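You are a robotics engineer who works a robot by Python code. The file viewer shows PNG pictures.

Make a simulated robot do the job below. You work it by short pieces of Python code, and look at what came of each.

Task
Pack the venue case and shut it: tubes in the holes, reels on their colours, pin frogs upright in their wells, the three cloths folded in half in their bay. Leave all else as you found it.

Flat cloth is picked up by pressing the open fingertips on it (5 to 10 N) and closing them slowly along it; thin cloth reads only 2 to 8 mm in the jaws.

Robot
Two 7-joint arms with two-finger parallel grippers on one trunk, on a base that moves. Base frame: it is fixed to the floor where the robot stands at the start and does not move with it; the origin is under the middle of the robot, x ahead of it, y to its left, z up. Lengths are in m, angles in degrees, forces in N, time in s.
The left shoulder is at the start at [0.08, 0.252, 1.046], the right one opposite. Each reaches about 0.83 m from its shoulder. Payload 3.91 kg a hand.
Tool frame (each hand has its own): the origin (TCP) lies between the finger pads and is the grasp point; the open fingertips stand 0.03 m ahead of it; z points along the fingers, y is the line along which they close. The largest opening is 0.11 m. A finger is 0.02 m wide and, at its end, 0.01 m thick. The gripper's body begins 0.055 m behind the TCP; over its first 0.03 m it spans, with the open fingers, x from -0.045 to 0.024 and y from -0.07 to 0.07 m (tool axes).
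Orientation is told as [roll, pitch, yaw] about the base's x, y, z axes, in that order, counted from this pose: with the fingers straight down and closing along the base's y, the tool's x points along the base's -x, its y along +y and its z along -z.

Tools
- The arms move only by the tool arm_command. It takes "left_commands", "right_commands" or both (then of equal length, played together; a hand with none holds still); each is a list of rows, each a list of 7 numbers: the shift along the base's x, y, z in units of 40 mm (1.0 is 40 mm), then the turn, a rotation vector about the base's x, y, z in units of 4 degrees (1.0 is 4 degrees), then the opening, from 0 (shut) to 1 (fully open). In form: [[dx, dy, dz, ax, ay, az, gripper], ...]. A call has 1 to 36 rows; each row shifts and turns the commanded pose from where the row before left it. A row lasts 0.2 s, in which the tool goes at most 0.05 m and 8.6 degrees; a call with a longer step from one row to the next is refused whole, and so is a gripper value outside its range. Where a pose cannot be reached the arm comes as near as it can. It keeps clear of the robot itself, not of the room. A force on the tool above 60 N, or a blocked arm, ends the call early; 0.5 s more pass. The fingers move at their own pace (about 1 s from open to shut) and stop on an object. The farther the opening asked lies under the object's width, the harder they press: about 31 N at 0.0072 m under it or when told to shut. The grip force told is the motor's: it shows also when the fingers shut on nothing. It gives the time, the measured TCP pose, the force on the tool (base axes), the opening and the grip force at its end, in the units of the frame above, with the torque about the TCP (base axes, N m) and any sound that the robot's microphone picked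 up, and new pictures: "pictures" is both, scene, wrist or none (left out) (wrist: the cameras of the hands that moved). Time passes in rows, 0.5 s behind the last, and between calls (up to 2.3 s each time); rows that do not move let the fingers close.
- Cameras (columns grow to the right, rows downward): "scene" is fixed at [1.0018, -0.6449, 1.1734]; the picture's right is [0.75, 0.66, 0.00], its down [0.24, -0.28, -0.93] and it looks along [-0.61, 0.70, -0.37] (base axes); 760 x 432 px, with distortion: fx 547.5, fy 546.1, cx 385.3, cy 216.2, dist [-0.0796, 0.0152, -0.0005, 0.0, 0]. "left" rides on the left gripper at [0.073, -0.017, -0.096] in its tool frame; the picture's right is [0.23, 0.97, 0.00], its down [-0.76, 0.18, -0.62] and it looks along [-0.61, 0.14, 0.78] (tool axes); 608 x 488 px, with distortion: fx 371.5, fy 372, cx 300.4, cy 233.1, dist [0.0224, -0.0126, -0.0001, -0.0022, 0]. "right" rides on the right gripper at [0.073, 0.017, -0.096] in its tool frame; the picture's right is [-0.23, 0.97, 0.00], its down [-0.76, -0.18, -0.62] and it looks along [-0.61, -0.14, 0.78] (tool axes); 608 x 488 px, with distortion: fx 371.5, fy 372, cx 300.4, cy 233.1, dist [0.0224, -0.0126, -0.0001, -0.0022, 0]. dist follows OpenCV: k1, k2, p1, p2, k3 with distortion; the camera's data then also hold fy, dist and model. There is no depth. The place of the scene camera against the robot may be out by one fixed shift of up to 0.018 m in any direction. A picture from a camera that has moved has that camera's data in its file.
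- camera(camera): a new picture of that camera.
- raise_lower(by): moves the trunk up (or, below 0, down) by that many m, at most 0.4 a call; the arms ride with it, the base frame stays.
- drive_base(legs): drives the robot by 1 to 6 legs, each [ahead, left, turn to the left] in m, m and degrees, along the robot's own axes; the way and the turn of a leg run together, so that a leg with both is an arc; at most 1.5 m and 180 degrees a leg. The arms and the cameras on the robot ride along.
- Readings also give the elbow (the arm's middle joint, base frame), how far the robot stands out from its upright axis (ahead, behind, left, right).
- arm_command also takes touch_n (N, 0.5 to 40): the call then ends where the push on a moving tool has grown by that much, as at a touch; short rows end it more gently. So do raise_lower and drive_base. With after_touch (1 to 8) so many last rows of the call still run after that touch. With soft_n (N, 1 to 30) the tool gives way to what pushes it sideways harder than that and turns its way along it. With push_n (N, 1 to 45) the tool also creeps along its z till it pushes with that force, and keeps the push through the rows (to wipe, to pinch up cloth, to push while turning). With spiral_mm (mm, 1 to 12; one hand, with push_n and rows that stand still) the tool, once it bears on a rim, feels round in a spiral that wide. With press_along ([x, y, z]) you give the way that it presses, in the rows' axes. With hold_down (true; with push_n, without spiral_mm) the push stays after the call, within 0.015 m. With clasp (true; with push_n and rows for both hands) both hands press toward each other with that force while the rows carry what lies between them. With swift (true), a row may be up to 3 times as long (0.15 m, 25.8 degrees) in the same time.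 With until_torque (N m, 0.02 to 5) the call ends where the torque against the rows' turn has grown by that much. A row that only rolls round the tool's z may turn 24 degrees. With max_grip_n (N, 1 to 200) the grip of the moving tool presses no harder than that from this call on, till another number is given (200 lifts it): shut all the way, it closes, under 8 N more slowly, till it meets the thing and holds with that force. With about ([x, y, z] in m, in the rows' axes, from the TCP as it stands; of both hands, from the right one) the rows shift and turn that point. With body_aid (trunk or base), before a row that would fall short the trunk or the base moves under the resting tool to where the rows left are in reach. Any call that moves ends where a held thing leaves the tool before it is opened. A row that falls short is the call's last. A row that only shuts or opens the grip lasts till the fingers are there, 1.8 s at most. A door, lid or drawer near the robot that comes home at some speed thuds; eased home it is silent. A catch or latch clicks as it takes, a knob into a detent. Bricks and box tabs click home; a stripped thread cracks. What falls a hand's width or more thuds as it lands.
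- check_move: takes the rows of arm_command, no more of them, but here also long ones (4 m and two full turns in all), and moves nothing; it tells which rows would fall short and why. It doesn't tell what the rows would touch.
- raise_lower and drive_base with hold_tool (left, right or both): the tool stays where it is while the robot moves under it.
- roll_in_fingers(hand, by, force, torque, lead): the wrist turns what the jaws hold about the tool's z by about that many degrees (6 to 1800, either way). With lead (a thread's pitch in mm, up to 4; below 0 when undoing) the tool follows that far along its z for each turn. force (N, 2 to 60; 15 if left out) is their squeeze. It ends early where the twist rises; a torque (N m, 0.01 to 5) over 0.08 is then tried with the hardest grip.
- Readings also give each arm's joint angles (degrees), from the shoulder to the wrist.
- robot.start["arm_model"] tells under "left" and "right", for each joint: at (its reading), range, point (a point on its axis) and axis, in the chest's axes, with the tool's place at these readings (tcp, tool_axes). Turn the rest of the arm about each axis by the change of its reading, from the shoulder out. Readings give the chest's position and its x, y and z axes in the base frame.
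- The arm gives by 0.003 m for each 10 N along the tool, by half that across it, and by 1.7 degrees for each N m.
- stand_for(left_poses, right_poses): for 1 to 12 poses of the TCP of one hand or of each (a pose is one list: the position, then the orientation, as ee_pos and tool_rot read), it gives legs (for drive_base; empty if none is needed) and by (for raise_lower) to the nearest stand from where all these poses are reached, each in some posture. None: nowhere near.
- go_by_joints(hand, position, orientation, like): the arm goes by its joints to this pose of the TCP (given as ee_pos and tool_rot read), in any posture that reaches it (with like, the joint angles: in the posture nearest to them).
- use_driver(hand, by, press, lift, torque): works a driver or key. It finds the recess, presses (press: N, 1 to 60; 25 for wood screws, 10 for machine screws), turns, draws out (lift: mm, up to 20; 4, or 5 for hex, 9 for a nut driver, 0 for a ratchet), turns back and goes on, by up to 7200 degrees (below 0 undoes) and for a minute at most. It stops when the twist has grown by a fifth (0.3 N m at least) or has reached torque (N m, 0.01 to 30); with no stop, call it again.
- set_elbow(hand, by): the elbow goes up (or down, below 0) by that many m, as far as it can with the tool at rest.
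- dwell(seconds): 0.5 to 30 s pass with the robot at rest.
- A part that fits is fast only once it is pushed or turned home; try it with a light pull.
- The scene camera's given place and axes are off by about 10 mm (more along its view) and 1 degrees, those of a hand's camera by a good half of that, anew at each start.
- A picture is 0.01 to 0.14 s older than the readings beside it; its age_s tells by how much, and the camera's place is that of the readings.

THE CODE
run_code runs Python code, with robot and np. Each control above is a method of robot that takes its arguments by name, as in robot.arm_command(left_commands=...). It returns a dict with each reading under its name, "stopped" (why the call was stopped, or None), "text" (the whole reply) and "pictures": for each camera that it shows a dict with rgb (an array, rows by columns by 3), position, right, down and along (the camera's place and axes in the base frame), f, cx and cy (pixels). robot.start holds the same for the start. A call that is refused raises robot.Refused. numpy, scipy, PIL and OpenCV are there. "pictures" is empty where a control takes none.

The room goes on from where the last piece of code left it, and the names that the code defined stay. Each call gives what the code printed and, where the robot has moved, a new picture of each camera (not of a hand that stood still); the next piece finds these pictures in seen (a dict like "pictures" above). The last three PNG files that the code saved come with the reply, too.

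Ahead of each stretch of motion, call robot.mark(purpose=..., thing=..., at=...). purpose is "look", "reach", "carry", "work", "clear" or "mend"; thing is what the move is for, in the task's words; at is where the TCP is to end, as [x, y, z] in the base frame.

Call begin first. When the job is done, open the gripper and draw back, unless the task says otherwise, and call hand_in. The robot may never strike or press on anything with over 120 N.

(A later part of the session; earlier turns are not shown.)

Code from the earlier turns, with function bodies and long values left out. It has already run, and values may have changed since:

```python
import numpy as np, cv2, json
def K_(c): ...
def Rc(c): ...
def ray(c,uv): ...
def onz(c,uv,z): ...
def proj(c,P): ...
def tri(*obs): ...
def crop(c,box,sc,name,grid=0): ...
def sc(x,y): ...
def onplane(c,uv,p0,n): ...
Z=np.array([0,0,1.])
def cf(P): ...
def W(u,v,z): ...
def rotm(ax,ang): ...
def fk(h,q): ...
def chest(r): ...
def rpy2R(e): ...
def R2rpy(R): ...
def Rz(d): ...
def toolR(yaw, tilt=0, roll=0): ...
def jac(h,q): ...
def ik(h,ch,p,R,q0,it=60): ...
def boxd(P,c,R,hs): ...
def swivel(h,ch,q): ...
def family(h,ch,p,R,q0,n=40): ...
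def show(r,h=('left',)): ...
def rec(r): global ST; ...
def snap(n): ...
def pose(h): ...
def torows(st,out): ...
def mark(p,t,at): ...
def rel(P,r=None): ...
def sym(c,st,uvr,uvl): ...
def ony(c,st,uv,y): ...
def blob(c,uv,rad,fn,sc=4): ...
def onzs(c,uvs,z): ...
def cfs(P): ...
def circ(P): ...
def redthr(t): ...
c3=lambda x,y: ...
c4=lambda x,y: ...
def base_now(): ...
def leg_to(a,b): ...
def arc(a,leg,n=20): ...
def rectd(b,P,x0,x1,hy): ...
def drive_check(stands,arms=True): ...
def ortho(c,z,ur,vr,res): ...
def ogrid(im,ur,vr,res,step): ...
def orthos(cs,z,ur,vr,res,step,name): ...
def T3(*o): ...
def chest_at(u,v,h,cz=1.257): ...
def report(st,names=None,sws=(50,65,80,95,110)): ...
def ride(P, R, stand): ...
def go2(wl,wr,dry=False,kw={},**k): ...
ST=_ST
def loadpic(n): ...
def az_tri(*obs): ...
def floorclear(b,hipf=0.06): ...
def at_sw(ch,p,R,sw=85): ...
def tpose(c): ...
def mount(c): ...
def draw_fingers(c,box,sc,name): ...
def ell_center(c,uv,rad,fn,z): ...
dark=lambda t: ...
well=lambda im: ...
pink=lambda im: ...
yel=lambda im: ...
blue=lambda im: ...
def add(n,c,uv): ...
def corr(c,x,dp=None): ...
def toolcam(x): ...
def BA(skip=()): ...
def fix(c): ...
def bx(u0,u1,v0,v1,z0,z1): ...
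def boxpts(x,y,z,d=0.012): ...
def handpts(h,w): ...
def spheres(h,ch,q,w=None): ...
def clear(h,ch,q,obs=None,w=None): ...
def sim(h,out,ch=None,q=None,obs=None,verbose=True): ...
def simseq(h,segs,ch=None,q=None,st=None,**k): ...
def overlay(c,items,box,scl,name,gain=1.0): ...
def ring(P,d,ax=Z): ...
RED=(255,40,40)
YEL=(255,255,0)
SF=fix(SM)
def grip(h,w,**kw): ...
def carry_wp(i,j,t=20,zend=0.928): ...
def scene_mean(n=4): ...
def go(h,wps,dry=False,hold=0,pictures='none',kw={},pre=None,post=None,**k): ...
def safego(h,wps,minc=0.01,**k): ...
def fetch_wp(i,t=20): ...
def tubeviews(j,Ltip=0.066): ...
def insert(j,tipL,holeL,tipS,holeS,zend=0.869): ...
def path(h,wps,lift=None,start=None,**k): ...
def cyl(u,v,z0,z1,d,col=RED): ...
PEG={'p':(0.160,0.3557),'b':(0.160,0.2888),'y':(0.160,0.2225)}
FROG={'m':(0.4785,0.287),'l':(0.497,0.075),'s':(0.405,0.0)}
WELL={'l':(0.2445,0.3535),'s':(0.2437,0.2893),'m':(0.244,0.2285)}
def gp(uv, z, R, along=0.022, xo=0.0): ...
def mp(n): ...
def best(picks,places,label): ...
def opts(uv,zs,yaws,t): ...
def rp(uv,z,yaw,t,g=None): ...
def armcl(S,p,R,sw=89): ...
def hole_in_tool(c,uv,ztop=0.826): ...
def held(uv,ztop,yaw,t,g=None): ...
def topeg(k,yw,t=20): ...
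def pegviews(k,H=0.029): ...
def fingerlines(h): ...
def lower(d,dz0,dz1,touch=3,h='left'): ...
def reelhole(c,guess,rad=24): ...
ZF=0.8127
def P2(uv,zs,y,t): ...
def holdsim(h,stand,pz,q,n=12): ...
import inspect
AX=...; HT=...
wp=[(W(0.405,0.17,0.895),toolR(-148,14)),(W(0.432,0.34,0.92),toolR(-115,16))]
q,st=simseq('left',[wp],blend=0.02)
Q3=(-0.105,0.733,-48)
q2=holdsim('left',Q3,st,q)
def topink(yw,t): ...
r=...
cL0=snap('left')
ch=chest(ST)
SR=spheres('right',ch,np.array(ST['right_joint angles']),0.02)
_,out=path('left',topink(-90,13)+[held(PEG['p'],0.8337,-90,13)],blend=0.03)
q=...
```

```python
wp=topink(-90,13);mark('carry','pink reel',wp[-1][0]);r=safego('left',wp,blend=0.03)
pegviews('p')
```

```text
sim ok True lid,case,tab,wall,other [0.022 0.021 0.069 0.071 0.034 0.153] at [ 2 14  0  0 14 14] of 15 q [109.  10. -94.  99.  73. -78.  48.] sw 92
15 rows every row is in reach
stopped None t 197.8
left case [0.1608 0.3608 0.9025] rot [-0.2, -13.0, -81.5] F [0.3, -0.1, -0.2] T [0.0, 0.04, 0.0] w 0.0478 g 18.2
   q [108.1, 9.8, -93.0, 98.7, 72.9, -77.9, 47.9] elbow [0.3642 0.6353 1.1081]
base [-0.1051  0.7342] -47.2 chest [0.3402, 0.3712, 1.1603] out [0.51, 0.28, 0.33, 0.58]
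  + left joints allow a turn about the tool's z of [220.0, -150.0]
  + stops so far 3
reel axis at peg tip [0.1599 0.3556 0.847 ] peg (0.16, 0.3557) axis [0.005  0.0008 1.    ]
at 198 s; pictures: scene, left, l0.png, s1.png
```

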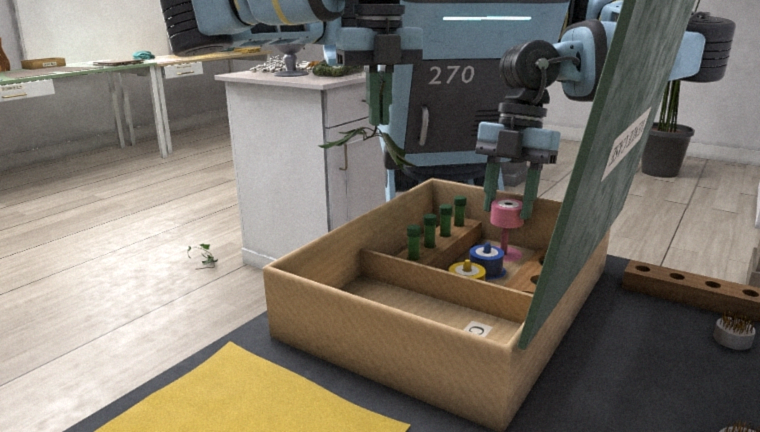

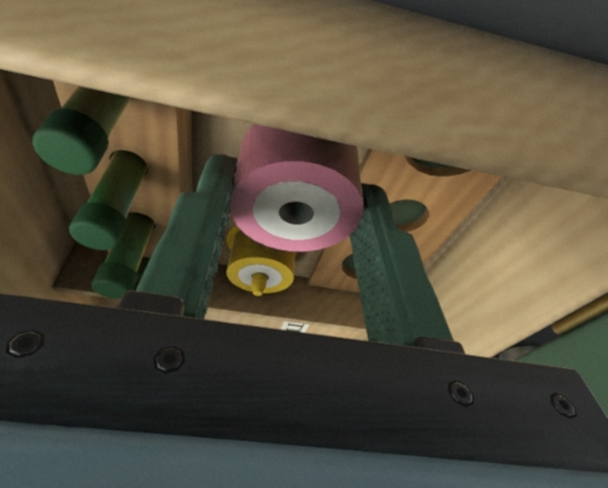

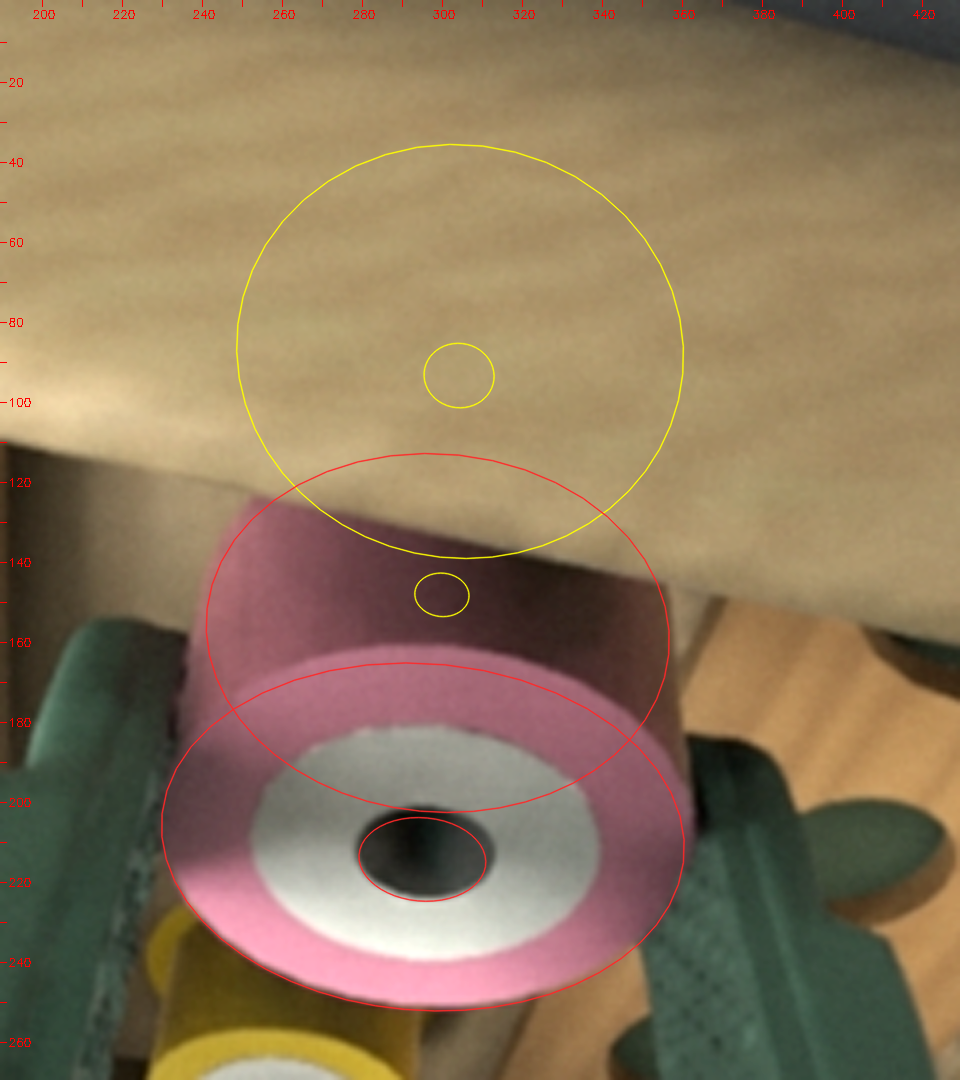

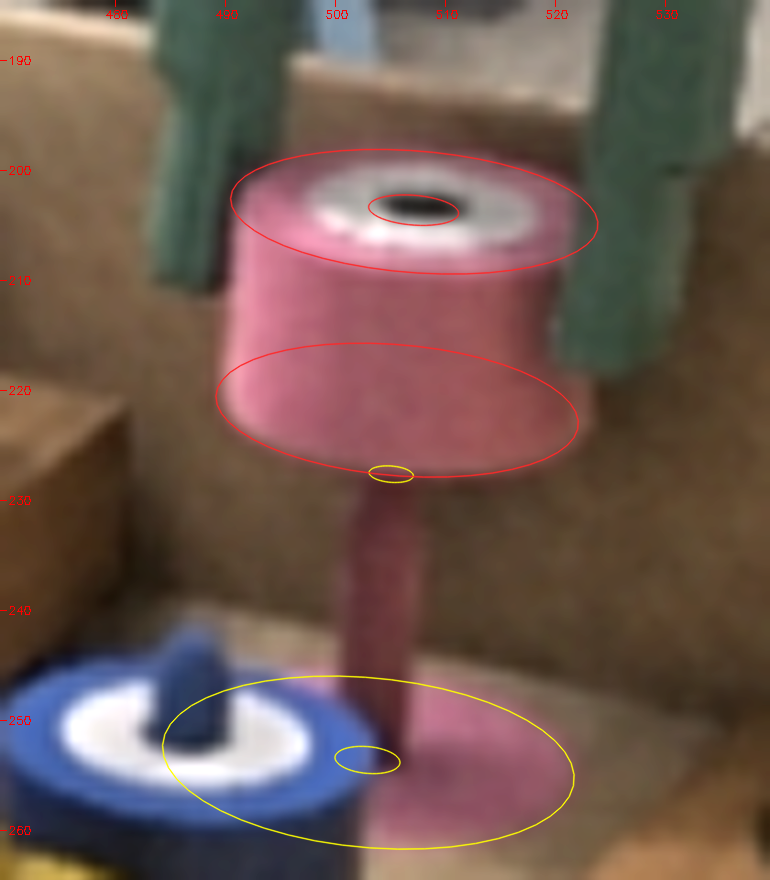

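```python
c=fix(snap('left'));cr=snap('right')
it=[(ring(W(*PEG['y'],0.8337),0.0495),RED),(ring(W(*PEG['y'],0.847),0.004),RED)]+[(ring(W(*WELL[k],0.811),d),YEL) for k,d in (('l',0.053),('s',0.032),('m',0.044))]
overlay(c,it,(200,130,480,320),4,'l0.png',1.2)
p,R=pose('left');top=p+R@HT;ax=R@AX
it+=[(ring(W(*PEG['p'],0.8035),0.057),YEL),(ring(W(*PEG['p'],0.847),0.004),YEL),(ring(top,0.012,ax),RED),(ring(top,0.049,ax),RED),(ring(top-ax*0.03,0.049,ax),RED),(ring(W(*PEG['b'],0.8337),0.0495),RED),(ring(W(*PEG['b'],0.847),0.004),RED)]
overlay(cr,it,(360,0,608,260),4,'r0.png',1.0)
```

```text
at 198 s; pictures: l0.png, r0.png
```

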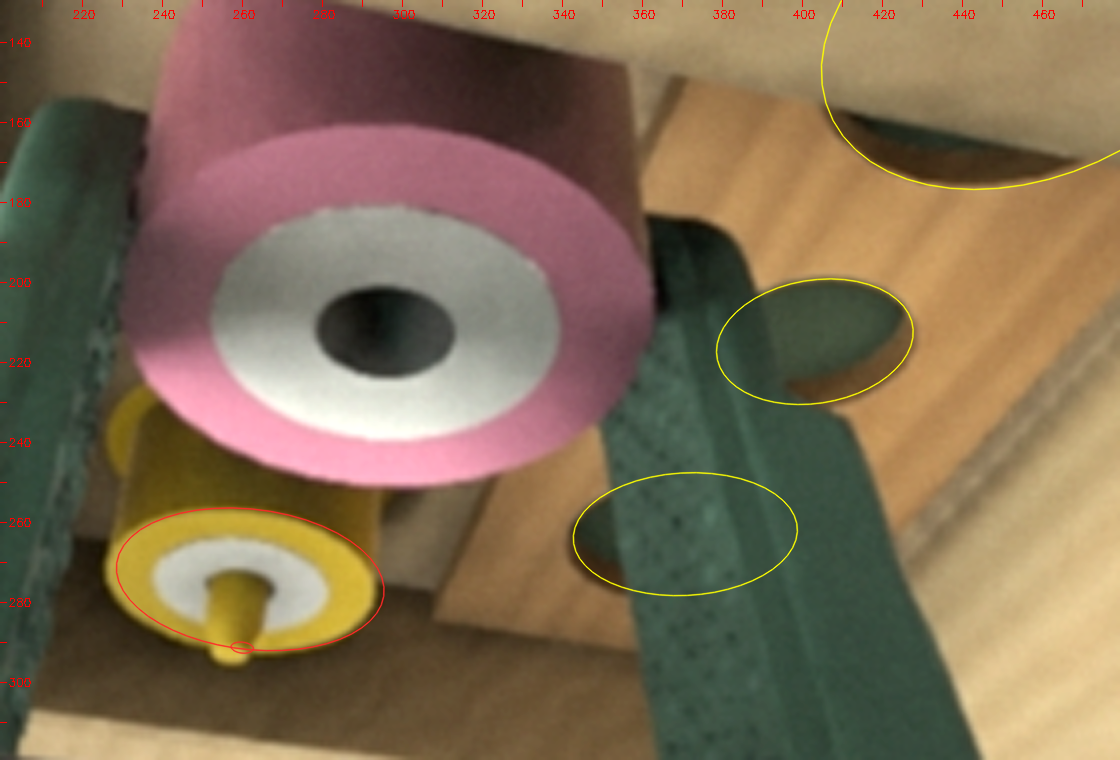

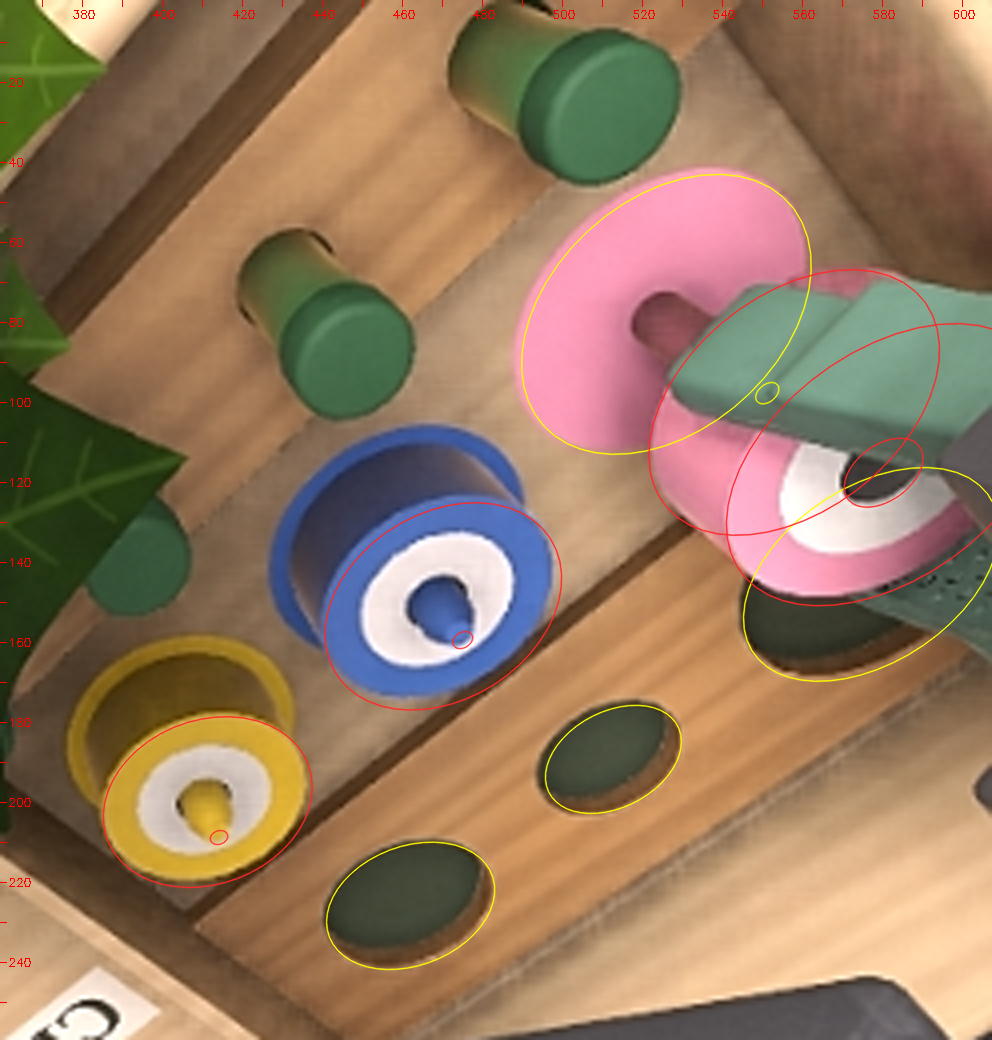

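```python
mark('carry','pink reel',held(PEG['p'],0.8337,-90,13)[0]);r=lower((-0.0013,-0.0005),0.004,0.056,touch=3)
print(r['text'][:600])
pegviews('p')
```

```text
stopped stopped in row 8 (left hand): the force on the tool changed by as much as was asked; the commanded pose now lies on the row's line, as far along as the tool got t 200.8
left case [0.1591 0.3603 0.8496] rot [-0.3, -13.0, -81.5] F [-0.3, 0.0, 0.3] T [0.0, -0.04, 0.02] w 0.0478 g 18.4
   q [102.9, 9.1, -96.1, 95.9, 67.5, -74.2, 47.5] elbow [0.3573 0.6365 1.0769]
base [-0.1051  0.7342] -47.2 chest [0.3402, 0.3713, 1.1602] out [0.5, 0.28, 0.33, 0.58]
  + left joints allow a turn about the tool's z of [220.0, -170.0]
  + stops so far 3
  + stopped in row 8 (left hand) the force on the tool changed by as much as was asked; the commanded pose now lies on the row's line, as far along as the tool got
time_s: 200.8
left_ee_pos: [0.6248, 0.0676, 0.8496]
left_tool_rot: [-0.3, -13.0, -81.5]
left_wrist_force: [-0.3, 0.0, 0.3]
left_ft_torque: [0.0, -0.04, 0.02]
left_grip_width: 0.0478
left_finger_force: 18.4
left_joint angles: [102.9, 9.1, -96.1, 95.9, 67.5, -74.2, 47.5]
left_elbow: [0.78, 0.37, 1.0769]
right_ee_pos: [0.4823, -0.0593, 1.0394]
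right_tool_rot: [-1.0, -0.1, -29.5]
right_wrist_force: [0.2, 0.1, -0.1]
right_ft_torque: [-0.02, 0.03, 0.0]
right_grip_width: 0.0032
right_finger_force: 8.2
right_joint angles: [113.8, 54.2, -73.7, 120.4, -83.6, 104.3, -122.6]
right_elbow: [0.207, -0.17, 1.
reel axis at peg tip [0.1585 0.3552 0.847 ] peg (0.16, 0.3557) axis [0.0067 0.001  1.    ]
at 201 s; pictures: scene, left, l0.png, s1.png
```

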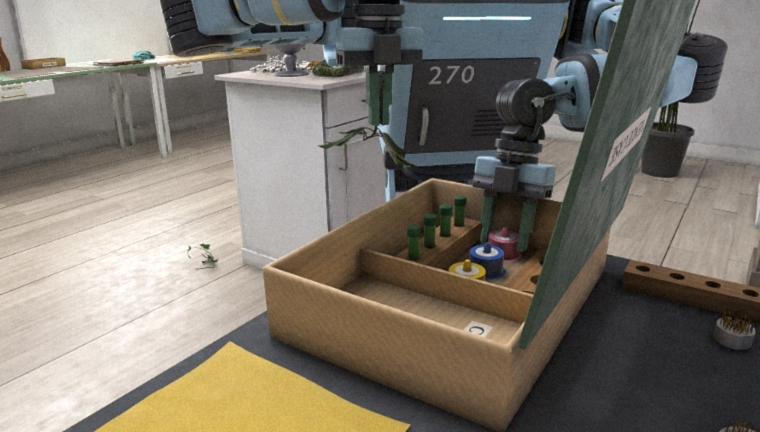

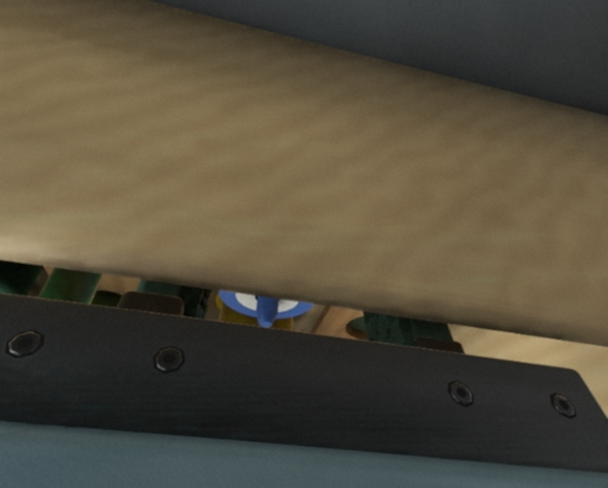

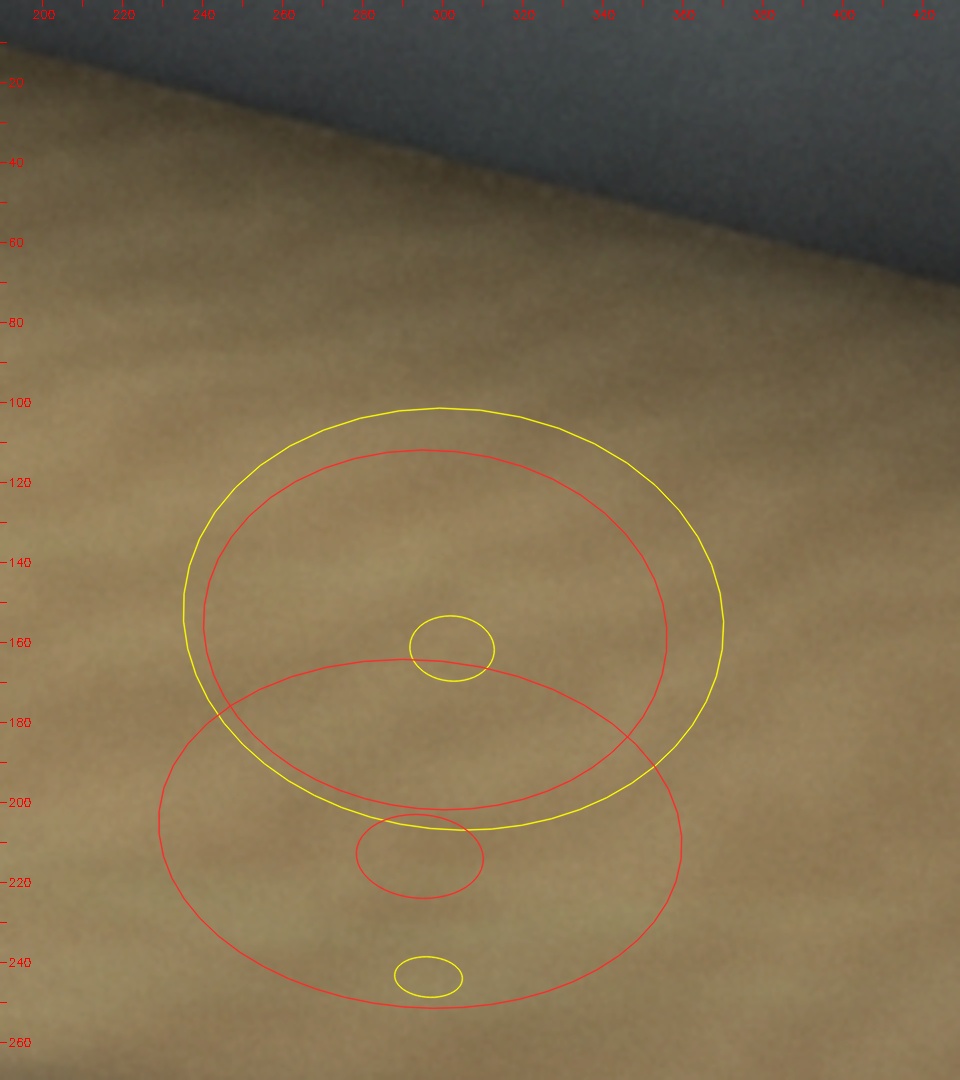

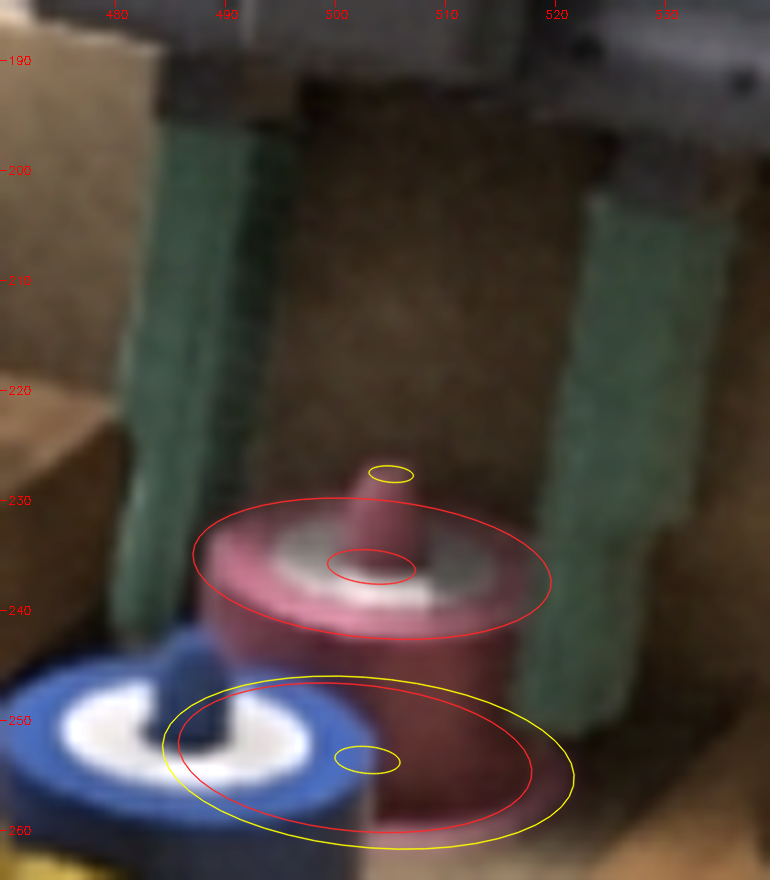

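```python
print(FROG,ZF)
c=fix(cL0)
FM=(0.479,0.287)
it=[(ring(W(*FM,ZF),0.042),RED),(ring(W(*FM,ZF-0.019),0.042),YEL)]
overlay(c,it,(350,80,460,190),8,'l0.png',1.3)
uv=proj(SF,W(*FM,ZF))[0].astype(int)
overlay(scene_mean(4),it,(uv[0]-35,uv[1]-35,min(760,uv[0]+35),uv[1]+35),11,'s1.png',1.3)
```

```text
{'m': (0.4785, 0.287), 'l': (0.4975, 0.078), 's': (0.405, 0.0)} 0.8127
at 201 s; pictures: l0.png, s1.png
```

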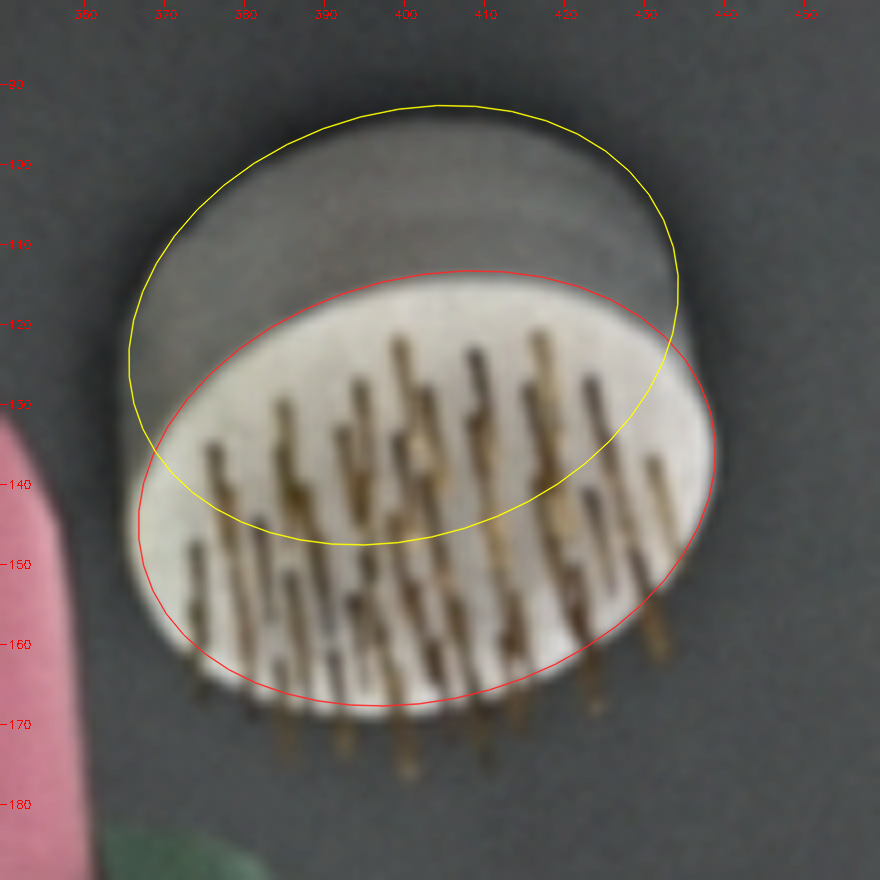

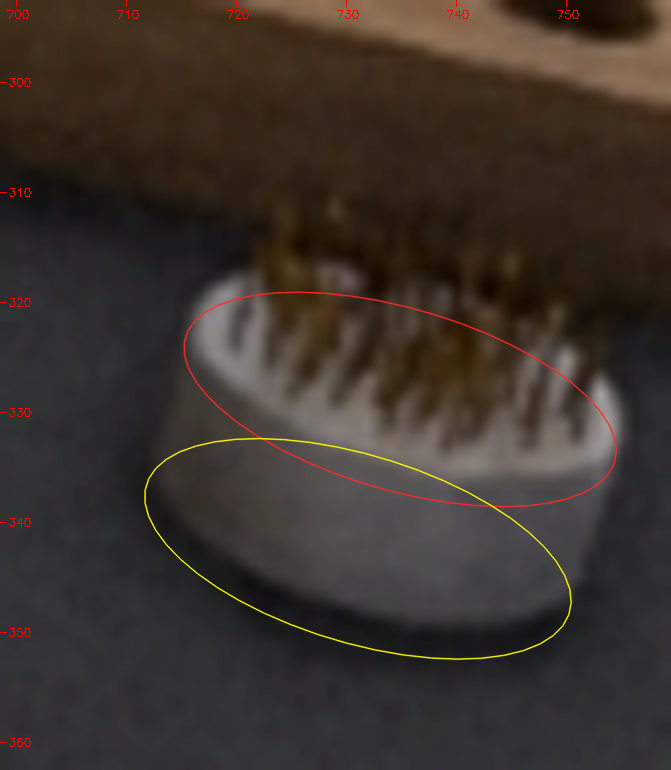

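```python
FROG['m']=(0.4785,0.2868)
def fp(uv,z,yaw,t,g=None): R=toolR(yaw,t);return (gp(uv,z,R,0.03,0.004),R,g)
g=0.057/0.11
p0,R0=pose('left')
wp=[(p0+Z*0.085,R0,g),(W(0.21,0.43,0.965),toolR(-87,13),g),(W(0.34,0.495,0.962),toolR(-76,18),g),(W(0.44,0.43,0.94),toolR(-83,23),0.6),fp(FROG['m'],0.845,-85,25,0.6)]
go('left',wp,dry=True,pre=0.057,lift=[0.02],blend=0.03)
q,st=simseq('left',[wp,[fp(FROG['m'],0.806,-85,25,0.6)]],blend=0.03)
for yw,t in ((-45,25),(-55,25),(-35,25),(-45,30),(-60,30),(-45,20)):
    print(yw,t)
    w2=[fp(FROG['m'],0.87,-85,25,0.37),(W(0.44,0.43,0.95),toolR(-83,23)),(W(0.34,0.495,0.962),toolR(-72,23)),(W(0.21,0.43,0.965),toolR(-60,t)),fp((0.235,0.25),0.92,yw,t),fp(WELL['m'],0.835,yw,t)]
    simseq('left',[w2,[fp(WELL['m'],0.816,yw,t,0.46)]],q=q,st=st,blend=0.03)
```

```text
sim ok True lid,case,tab,wall,other [0.035 0.015 0.041 0.042 0.017 0.125] at [11  0  0 16  0  0] of 17 q [103.  17. -85.  49.  83. -59.  -6.] sw 96
18 rows every row is in reach
sim ok True lid,case,tab,wall,other [0.036 0.015 0.041 0.042 0.022 0.129] at [11  0 14 16  0  0] of 17 q [103.  17. -85.  49.  83. -59.  -6.] sw 96
sim ok True lid,case,tab,wall,other [0.07  0.098 0.006 0.042 0.138 0.395] at [0 2 2 0 2 2] of 3 q [100.  15. -85.  45.  83. -55.  -9.] sw 96
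-45 25
sim ok True lid,case,tab,wall,other [0.023 0.02  0.027 0.042 0.014 0.198] at [20 20  0  0 20 20] of 21 q [103.  -7. -93.  61.  56. -75.  76.] sw 94
sim ok True lid,case,tab,wall,other [0.02  0.017 0.016 0.246 0.002 0.184] at [1 1 1 0 1 1] of 2 q [102.  -7. -94.  59.  55. -73.  76.] sw 94
-55 25
sim ok True lid,case,tab,wall,other [0.014 0.018 0.027 0.042 0.016 0.2  ] at [20 20  0  0 20 20] of 21 q [103.  -4. -93.  64.  57. -71.  66.] sw 94
sim ok True lid,case,tab,wall,other [0.011 0.012 0.016 0.232 0.002 0.186] at [1 1 1 0 1 1] of 2 q [102.  -4. -94.  62.  56. -70.  66.] sw 94
-35 25
sim ok True lid,case,tab,wall,other [0.033 0.023 0.027 0.042 0.012 0.201] at [20 20  0  0 20 20] of 21 q [103. -10. -93.  56.  56. -78.  84.] sw 94
sim ok True lid,case,tab,wall,other [0.03  0.02  0.016 0.264 0.002 0.187] at [1 1 1 0 1 1] of 2 q [101. -11. -94.  54.  55. -77.  83.] sw 94
-45 30
sim ok True lid,case,tab,wall,other [0.028 0.021 0.028 0.042 0.014 0.185] at [19 19  0  0 19 19] of 20 q [102.  -6. -94.  65.  50. -75.  80.] sw 94
sim ok True lid,case,tab,wall,other [0.025 0.017 0.016 0.241 0.002 0.171] at [1 1 1 0 1 1] of 2 q [101.  -6. -95.  63.  49. -73.  81.] sw 94
-60 30
sim ok True lid,case,tab,wall,other [0.013 0.018 0.028 0.042 0.019 0.19 ] at [19 19  0  0 19 19] of 20 q [102.  -1. -94.  70.  51. -68.  67.] sw 94
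sim ok True lid,case,tab,wall,other [0.01  0.009 0.016 0.217 0.002 0.177] at [1 1 1 0 1 1] of 2 q [101.  -1. -95.  69.  50. -66.  67.] sw 94
-45 20
sim ok True lid,case,tab,wall,other [0.018 0.02  0.027 0.042 0.013 0.212] at [20 20  0  0 20 20] of 21 q [104.  -8. -93.  55.  62. -75.  70.] sw 94
sim ok True lid,case,tab,wall,other [0.014 0.016 0.017 0.253 0.003 0.198] at [1 1 1 0 1 1] of 2 q [102.  -9. -94.  53.  62. -73.  70.] sw 94
at 201 s; pictures: scene
```

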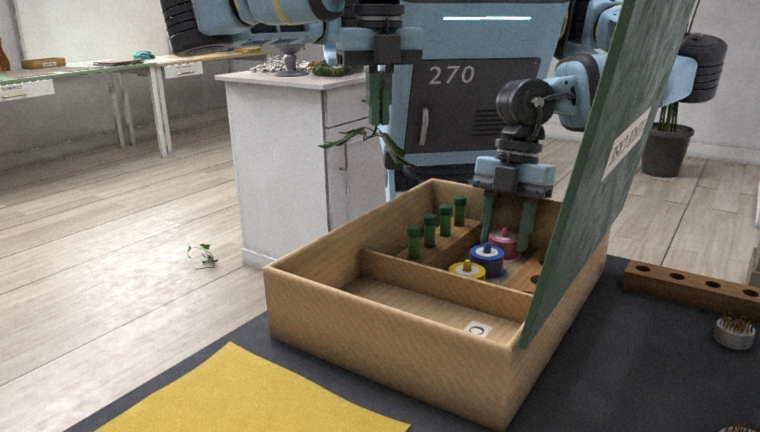

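```python
mark('reach','medium pin frog',wp[-1][0]);r=go('left',wp,pre=0.057,lift=[0.02],blend=0.03)
def frogviews(uv,d,h='left',z=None,H=0.019):
    z=z or ZF;c=fix(snap(h));it=[(ring(W(*uv,z),d),RED),(ring(W(*uv,z-H),d),YEL)]
    a=proj(c,W(*uv,z))[0].astype(int);overlay(c,it,(max(0,a[0]-100),max(0,a[1]-100),a[0]+100,a[1]+90),5,'l0.png',1.2)
    a=proj(SF,W(*uv,z))[0].astype(int);overlay(scene_mean(4),it,(a[0]-50,a[1]-70,min(760,a[0]+45),min(432,a[1]+35)),8,'s1.png',1.3);return c
cF1=frogviews(FROG['m'],0.042)
```

```text
stopped None t 205.1
left case [0.4782 0.2953 0.8743] rot [0.2, -24.8, -76.1] F [0.0, -0.2, 0.2] T [0.01, 0.01, 0.0] w 0.0655 g 0.0
   q [102.6, 16.6, -83.0, 49.0, 80.8, -59.7, -5.7] elbow [0.3865 0.6694 1.0819]
base [-0.1051  0.7342] -47.2 chest [0.3403, 0.3712, 1.1598] out [0.76, 0.28, 0.39, 0.58]
  + left joints allow a turn about the tool's z of [160.0, -180.0]
  + stops so far 3
at 205 s; pictures: scene, left, l0.png, s1.png
```

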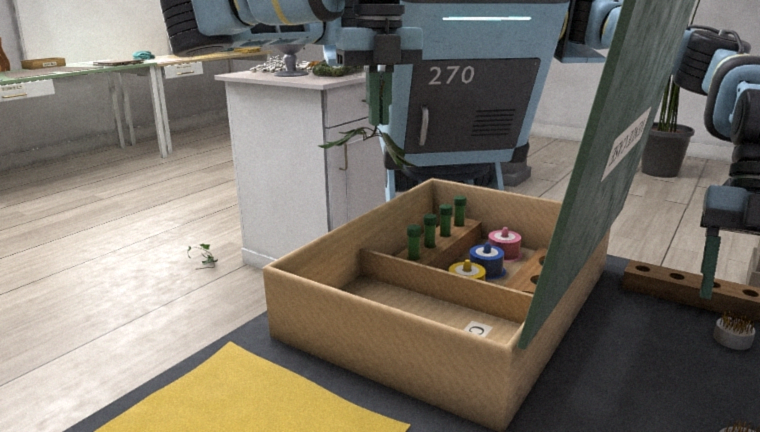

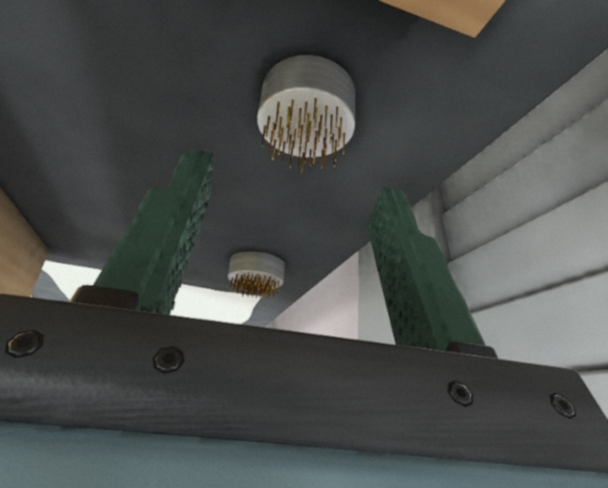

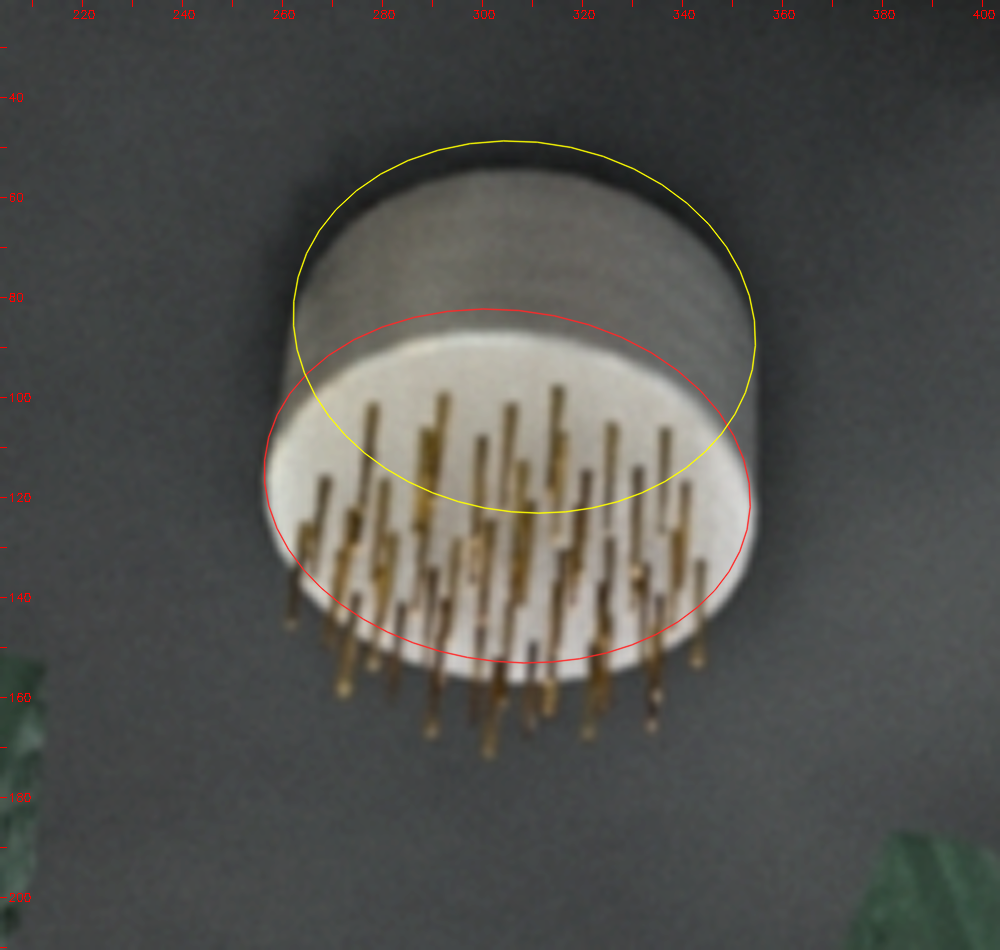

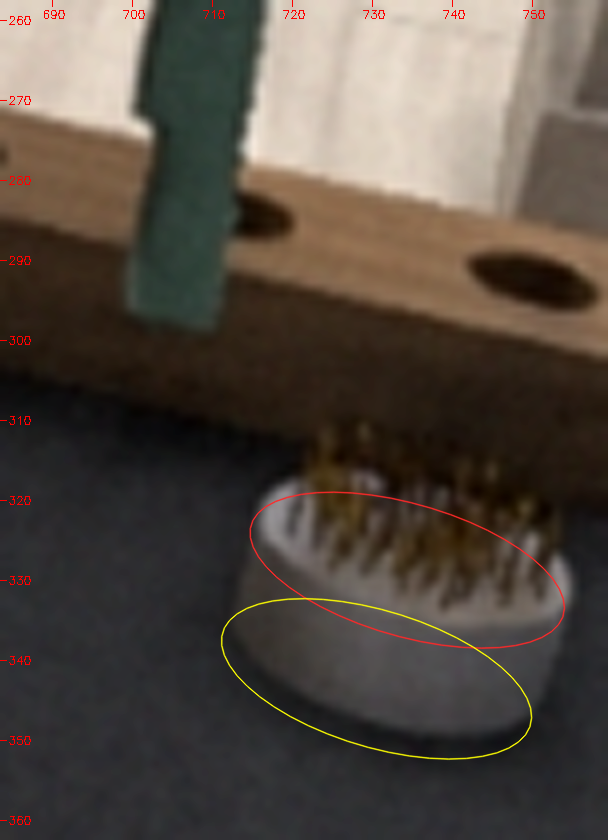

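```python
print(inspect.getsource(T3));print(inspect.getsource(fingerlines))
print(T3((cF1,(305.5,122.2)),(SF,(735.3,326))))
it=[(l,YEL) for l in fingerlines('left')]
overlay(scene_mean(4),it,(680,240,760,360),8,'s1.png',1.3)
```

```text
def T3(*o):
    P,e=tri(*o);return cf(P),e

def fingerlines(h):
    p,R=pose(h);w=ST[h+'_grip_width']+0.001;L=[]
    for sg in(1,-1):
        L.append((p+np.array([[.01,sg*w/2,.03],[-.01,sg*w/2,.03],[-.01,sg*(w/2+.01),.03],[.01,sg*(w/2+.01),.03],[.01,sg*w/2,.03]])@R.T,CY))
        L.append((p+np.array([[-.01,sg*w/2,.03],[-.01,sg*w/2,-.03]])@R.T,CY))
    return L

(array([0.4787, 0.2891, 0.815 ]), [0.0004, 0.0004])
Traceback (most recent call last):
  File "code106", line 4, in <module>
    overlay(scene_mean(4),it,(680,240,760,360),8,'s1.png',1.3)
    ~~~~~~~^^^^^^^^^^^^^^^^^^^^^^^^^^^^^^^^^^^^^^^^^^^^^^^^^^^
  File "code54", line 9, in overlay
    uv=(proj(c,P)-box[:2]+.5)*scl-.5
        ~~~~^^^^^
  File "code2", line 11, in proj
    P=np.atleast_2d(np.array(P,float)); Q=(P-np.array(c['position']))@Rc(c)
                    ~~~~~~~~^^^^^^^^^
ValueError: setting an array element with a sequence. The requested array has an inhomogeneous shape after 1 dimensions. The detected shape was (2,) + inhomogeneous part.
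at 205 s; pictures: none, as the robot has not moved
```

```python
overlay(scene_mean(4),fingerlines('left'),(680,240,760,360),8,'s1.png',1.3)
overlay(fix(snap('left')),fingerlines('left'),(140,100,460,300),3,'l0.png',1.3)
```

```text
at 205 s; pictures: s1.png, l0.png
```

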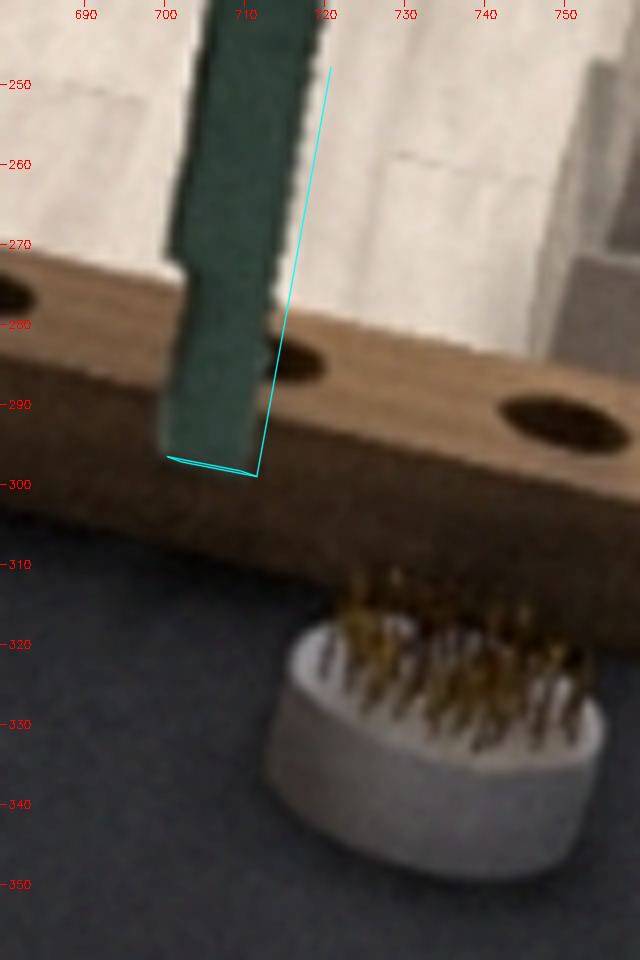

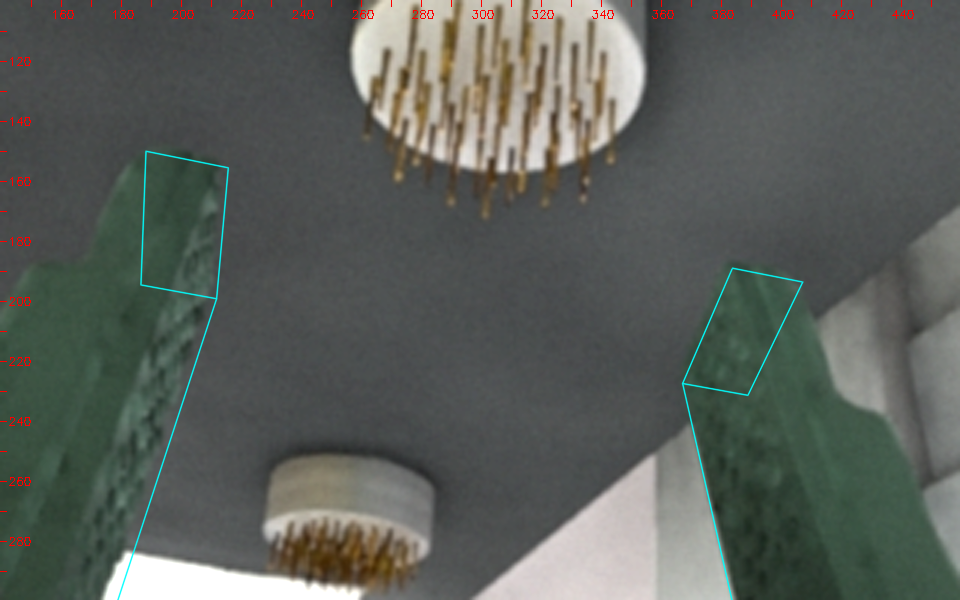

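```python
FROG['m']=(0.4787,0.2891);ZF=0.815
w=fp(FROG['m'],0.8078,-85,25,0.52);mark('reach','medium pin frog',w[0])
r=go('left',[w],vmax=0.02,post=0.0345)
cF2=frogviews(FROG['m'],0.042,H=0.0185)
```

```text
stopped None t 207.0
left case [0.4778 0.2981 0.8363] rot [0.2, -24.9, -77.0] F [0.6, -0.2, 0.7] T [0.07, 0.03, 0.0] w 0.0405 g 24.6
   q [99.8, 15.5, -84.7, 45.9, 81.9, -55.7, -8.7] elbow [0.379  0.6674 1.0659]
base [-0.1051  0.7342] -47.2 chest [0.3403, 0.3712, 1.1598] out [0.76, 0.28, 0.38, 0.58]
  + left joints allow a turn about the tool's z of [160.0, -180.0]
  + stops so far 3
at 207 s; pictures: scene, left, l0.png, s1.png
```

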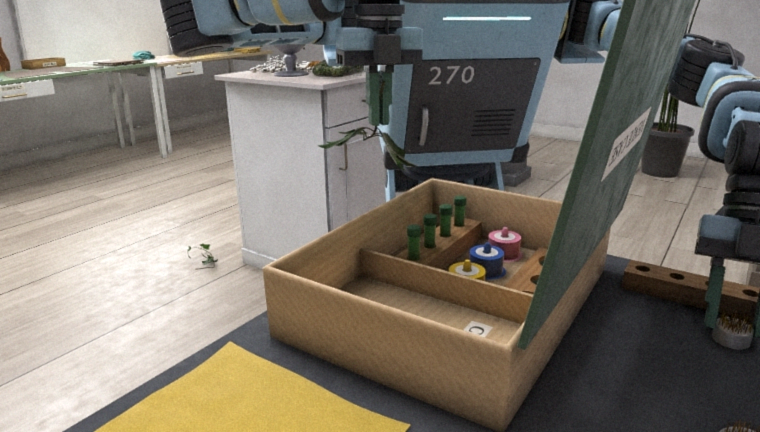

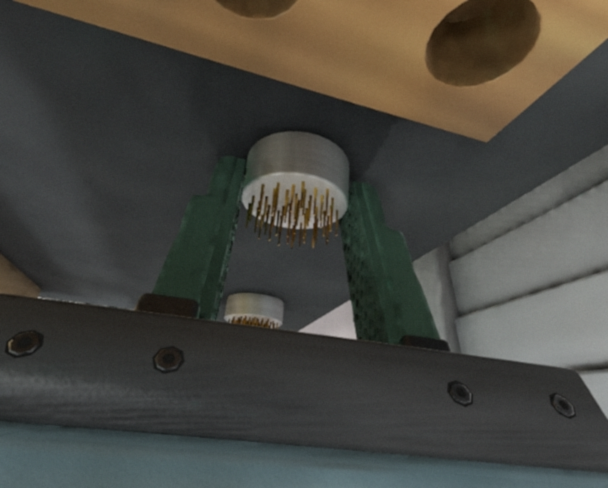

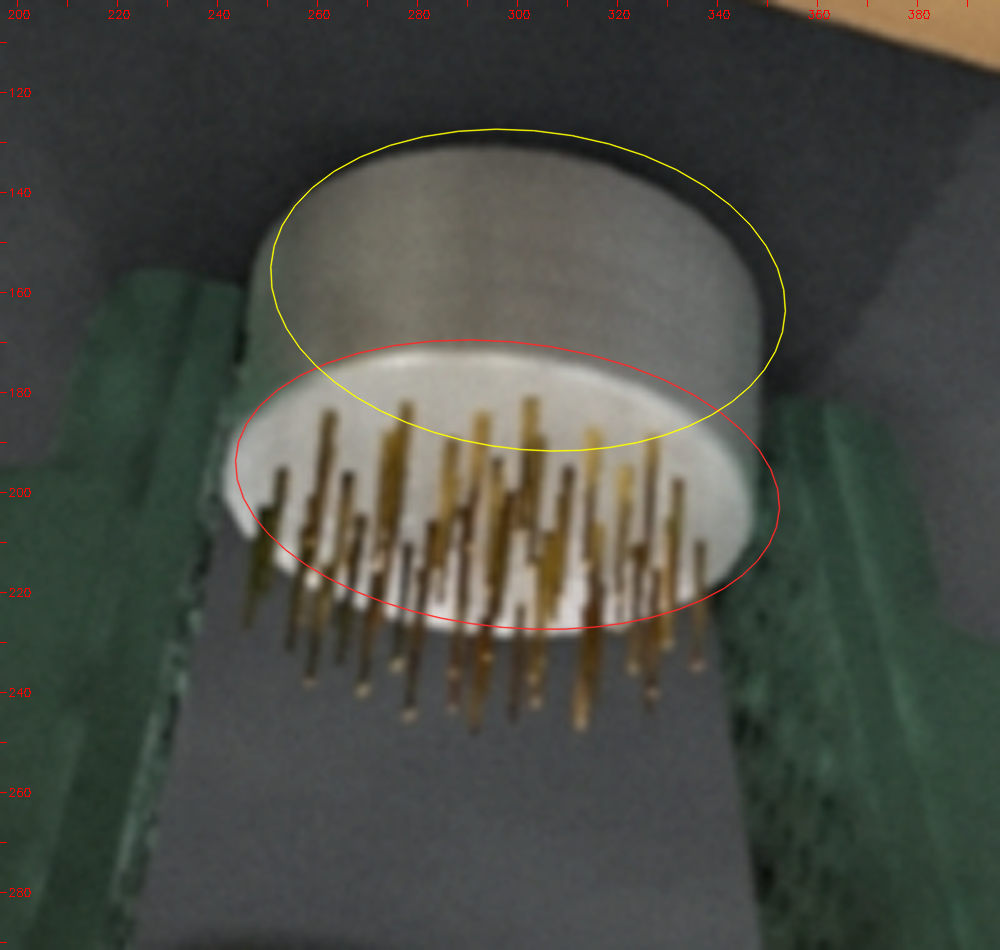

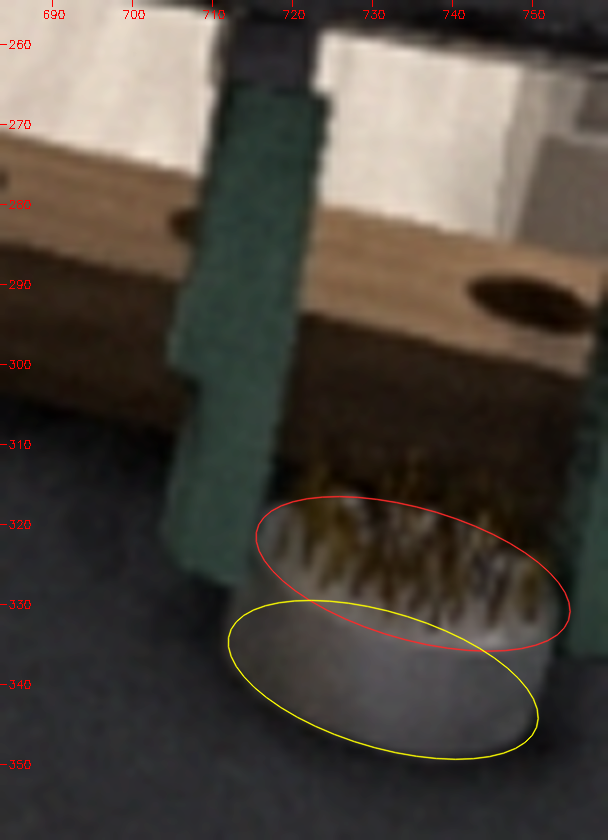

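```python
uv=proj(cF2,W(*FROG['m'],ZF))[0]+(-3.7,1.3)
p,R=pose('left');HT=R.T@(onz(cF2,uv,ZF)-p);AX=R.T@Z;print(HT,AX)
def hands(h,wps,**k):
    o='right' if h=='left' else 'left';ch=chest(ST);SR=spheres(o,ch,np.array(ST[o+'_joint angles']),0.05);q=np.array(ST[h+'_joint angles']);m=[]
    for p,R,g in path(h,wps,**k)[1]:
        q,ok=ik(h,ch,p,R,q);S=spheres(h,ch,q,0.05);m.append((np.linalg.norm(S[:,None,:3]-SR[None,:,:3],axis=2)-S[:,3][:,None]-SR[:,3][None]).min())
    print('hands apart',np.min(m).round(3),np.argmin(m))
yw,t=-42,25
w2=[(W(0.475,0.31,0.89),toolR(-85,25)),(W(0.44,0.43,0.95),toolR(-83,25)),(W(0.34,0.495,0.962),toolR(-72,25)),(W(0.22,0.43,0.965),toolR(-60,t)),held((0.235,0.25),0.92,yw,t),held(WELL['m'],0.842,yw,t)]
go('left',w2,dry=True,lift=[0.012],blend=0.03,vmax=0.035);hands('left',w2,blend=0.03)
```

```text
[-0.0005 -0.0011  0.0237] [-0.421   0.0032 -0.907 ]
sim ok True lid,case,tab,wall,other [0.026 0.023 0.02  0.042 0.017 0.197] at [22 22  0  0 22 22] of 23 q [103.  -7. -92.  60.  55. -77.  78.] sw 95
23 rows every row is in reach
hands apart 0.062 16
at 207 s; pictures: scene
```

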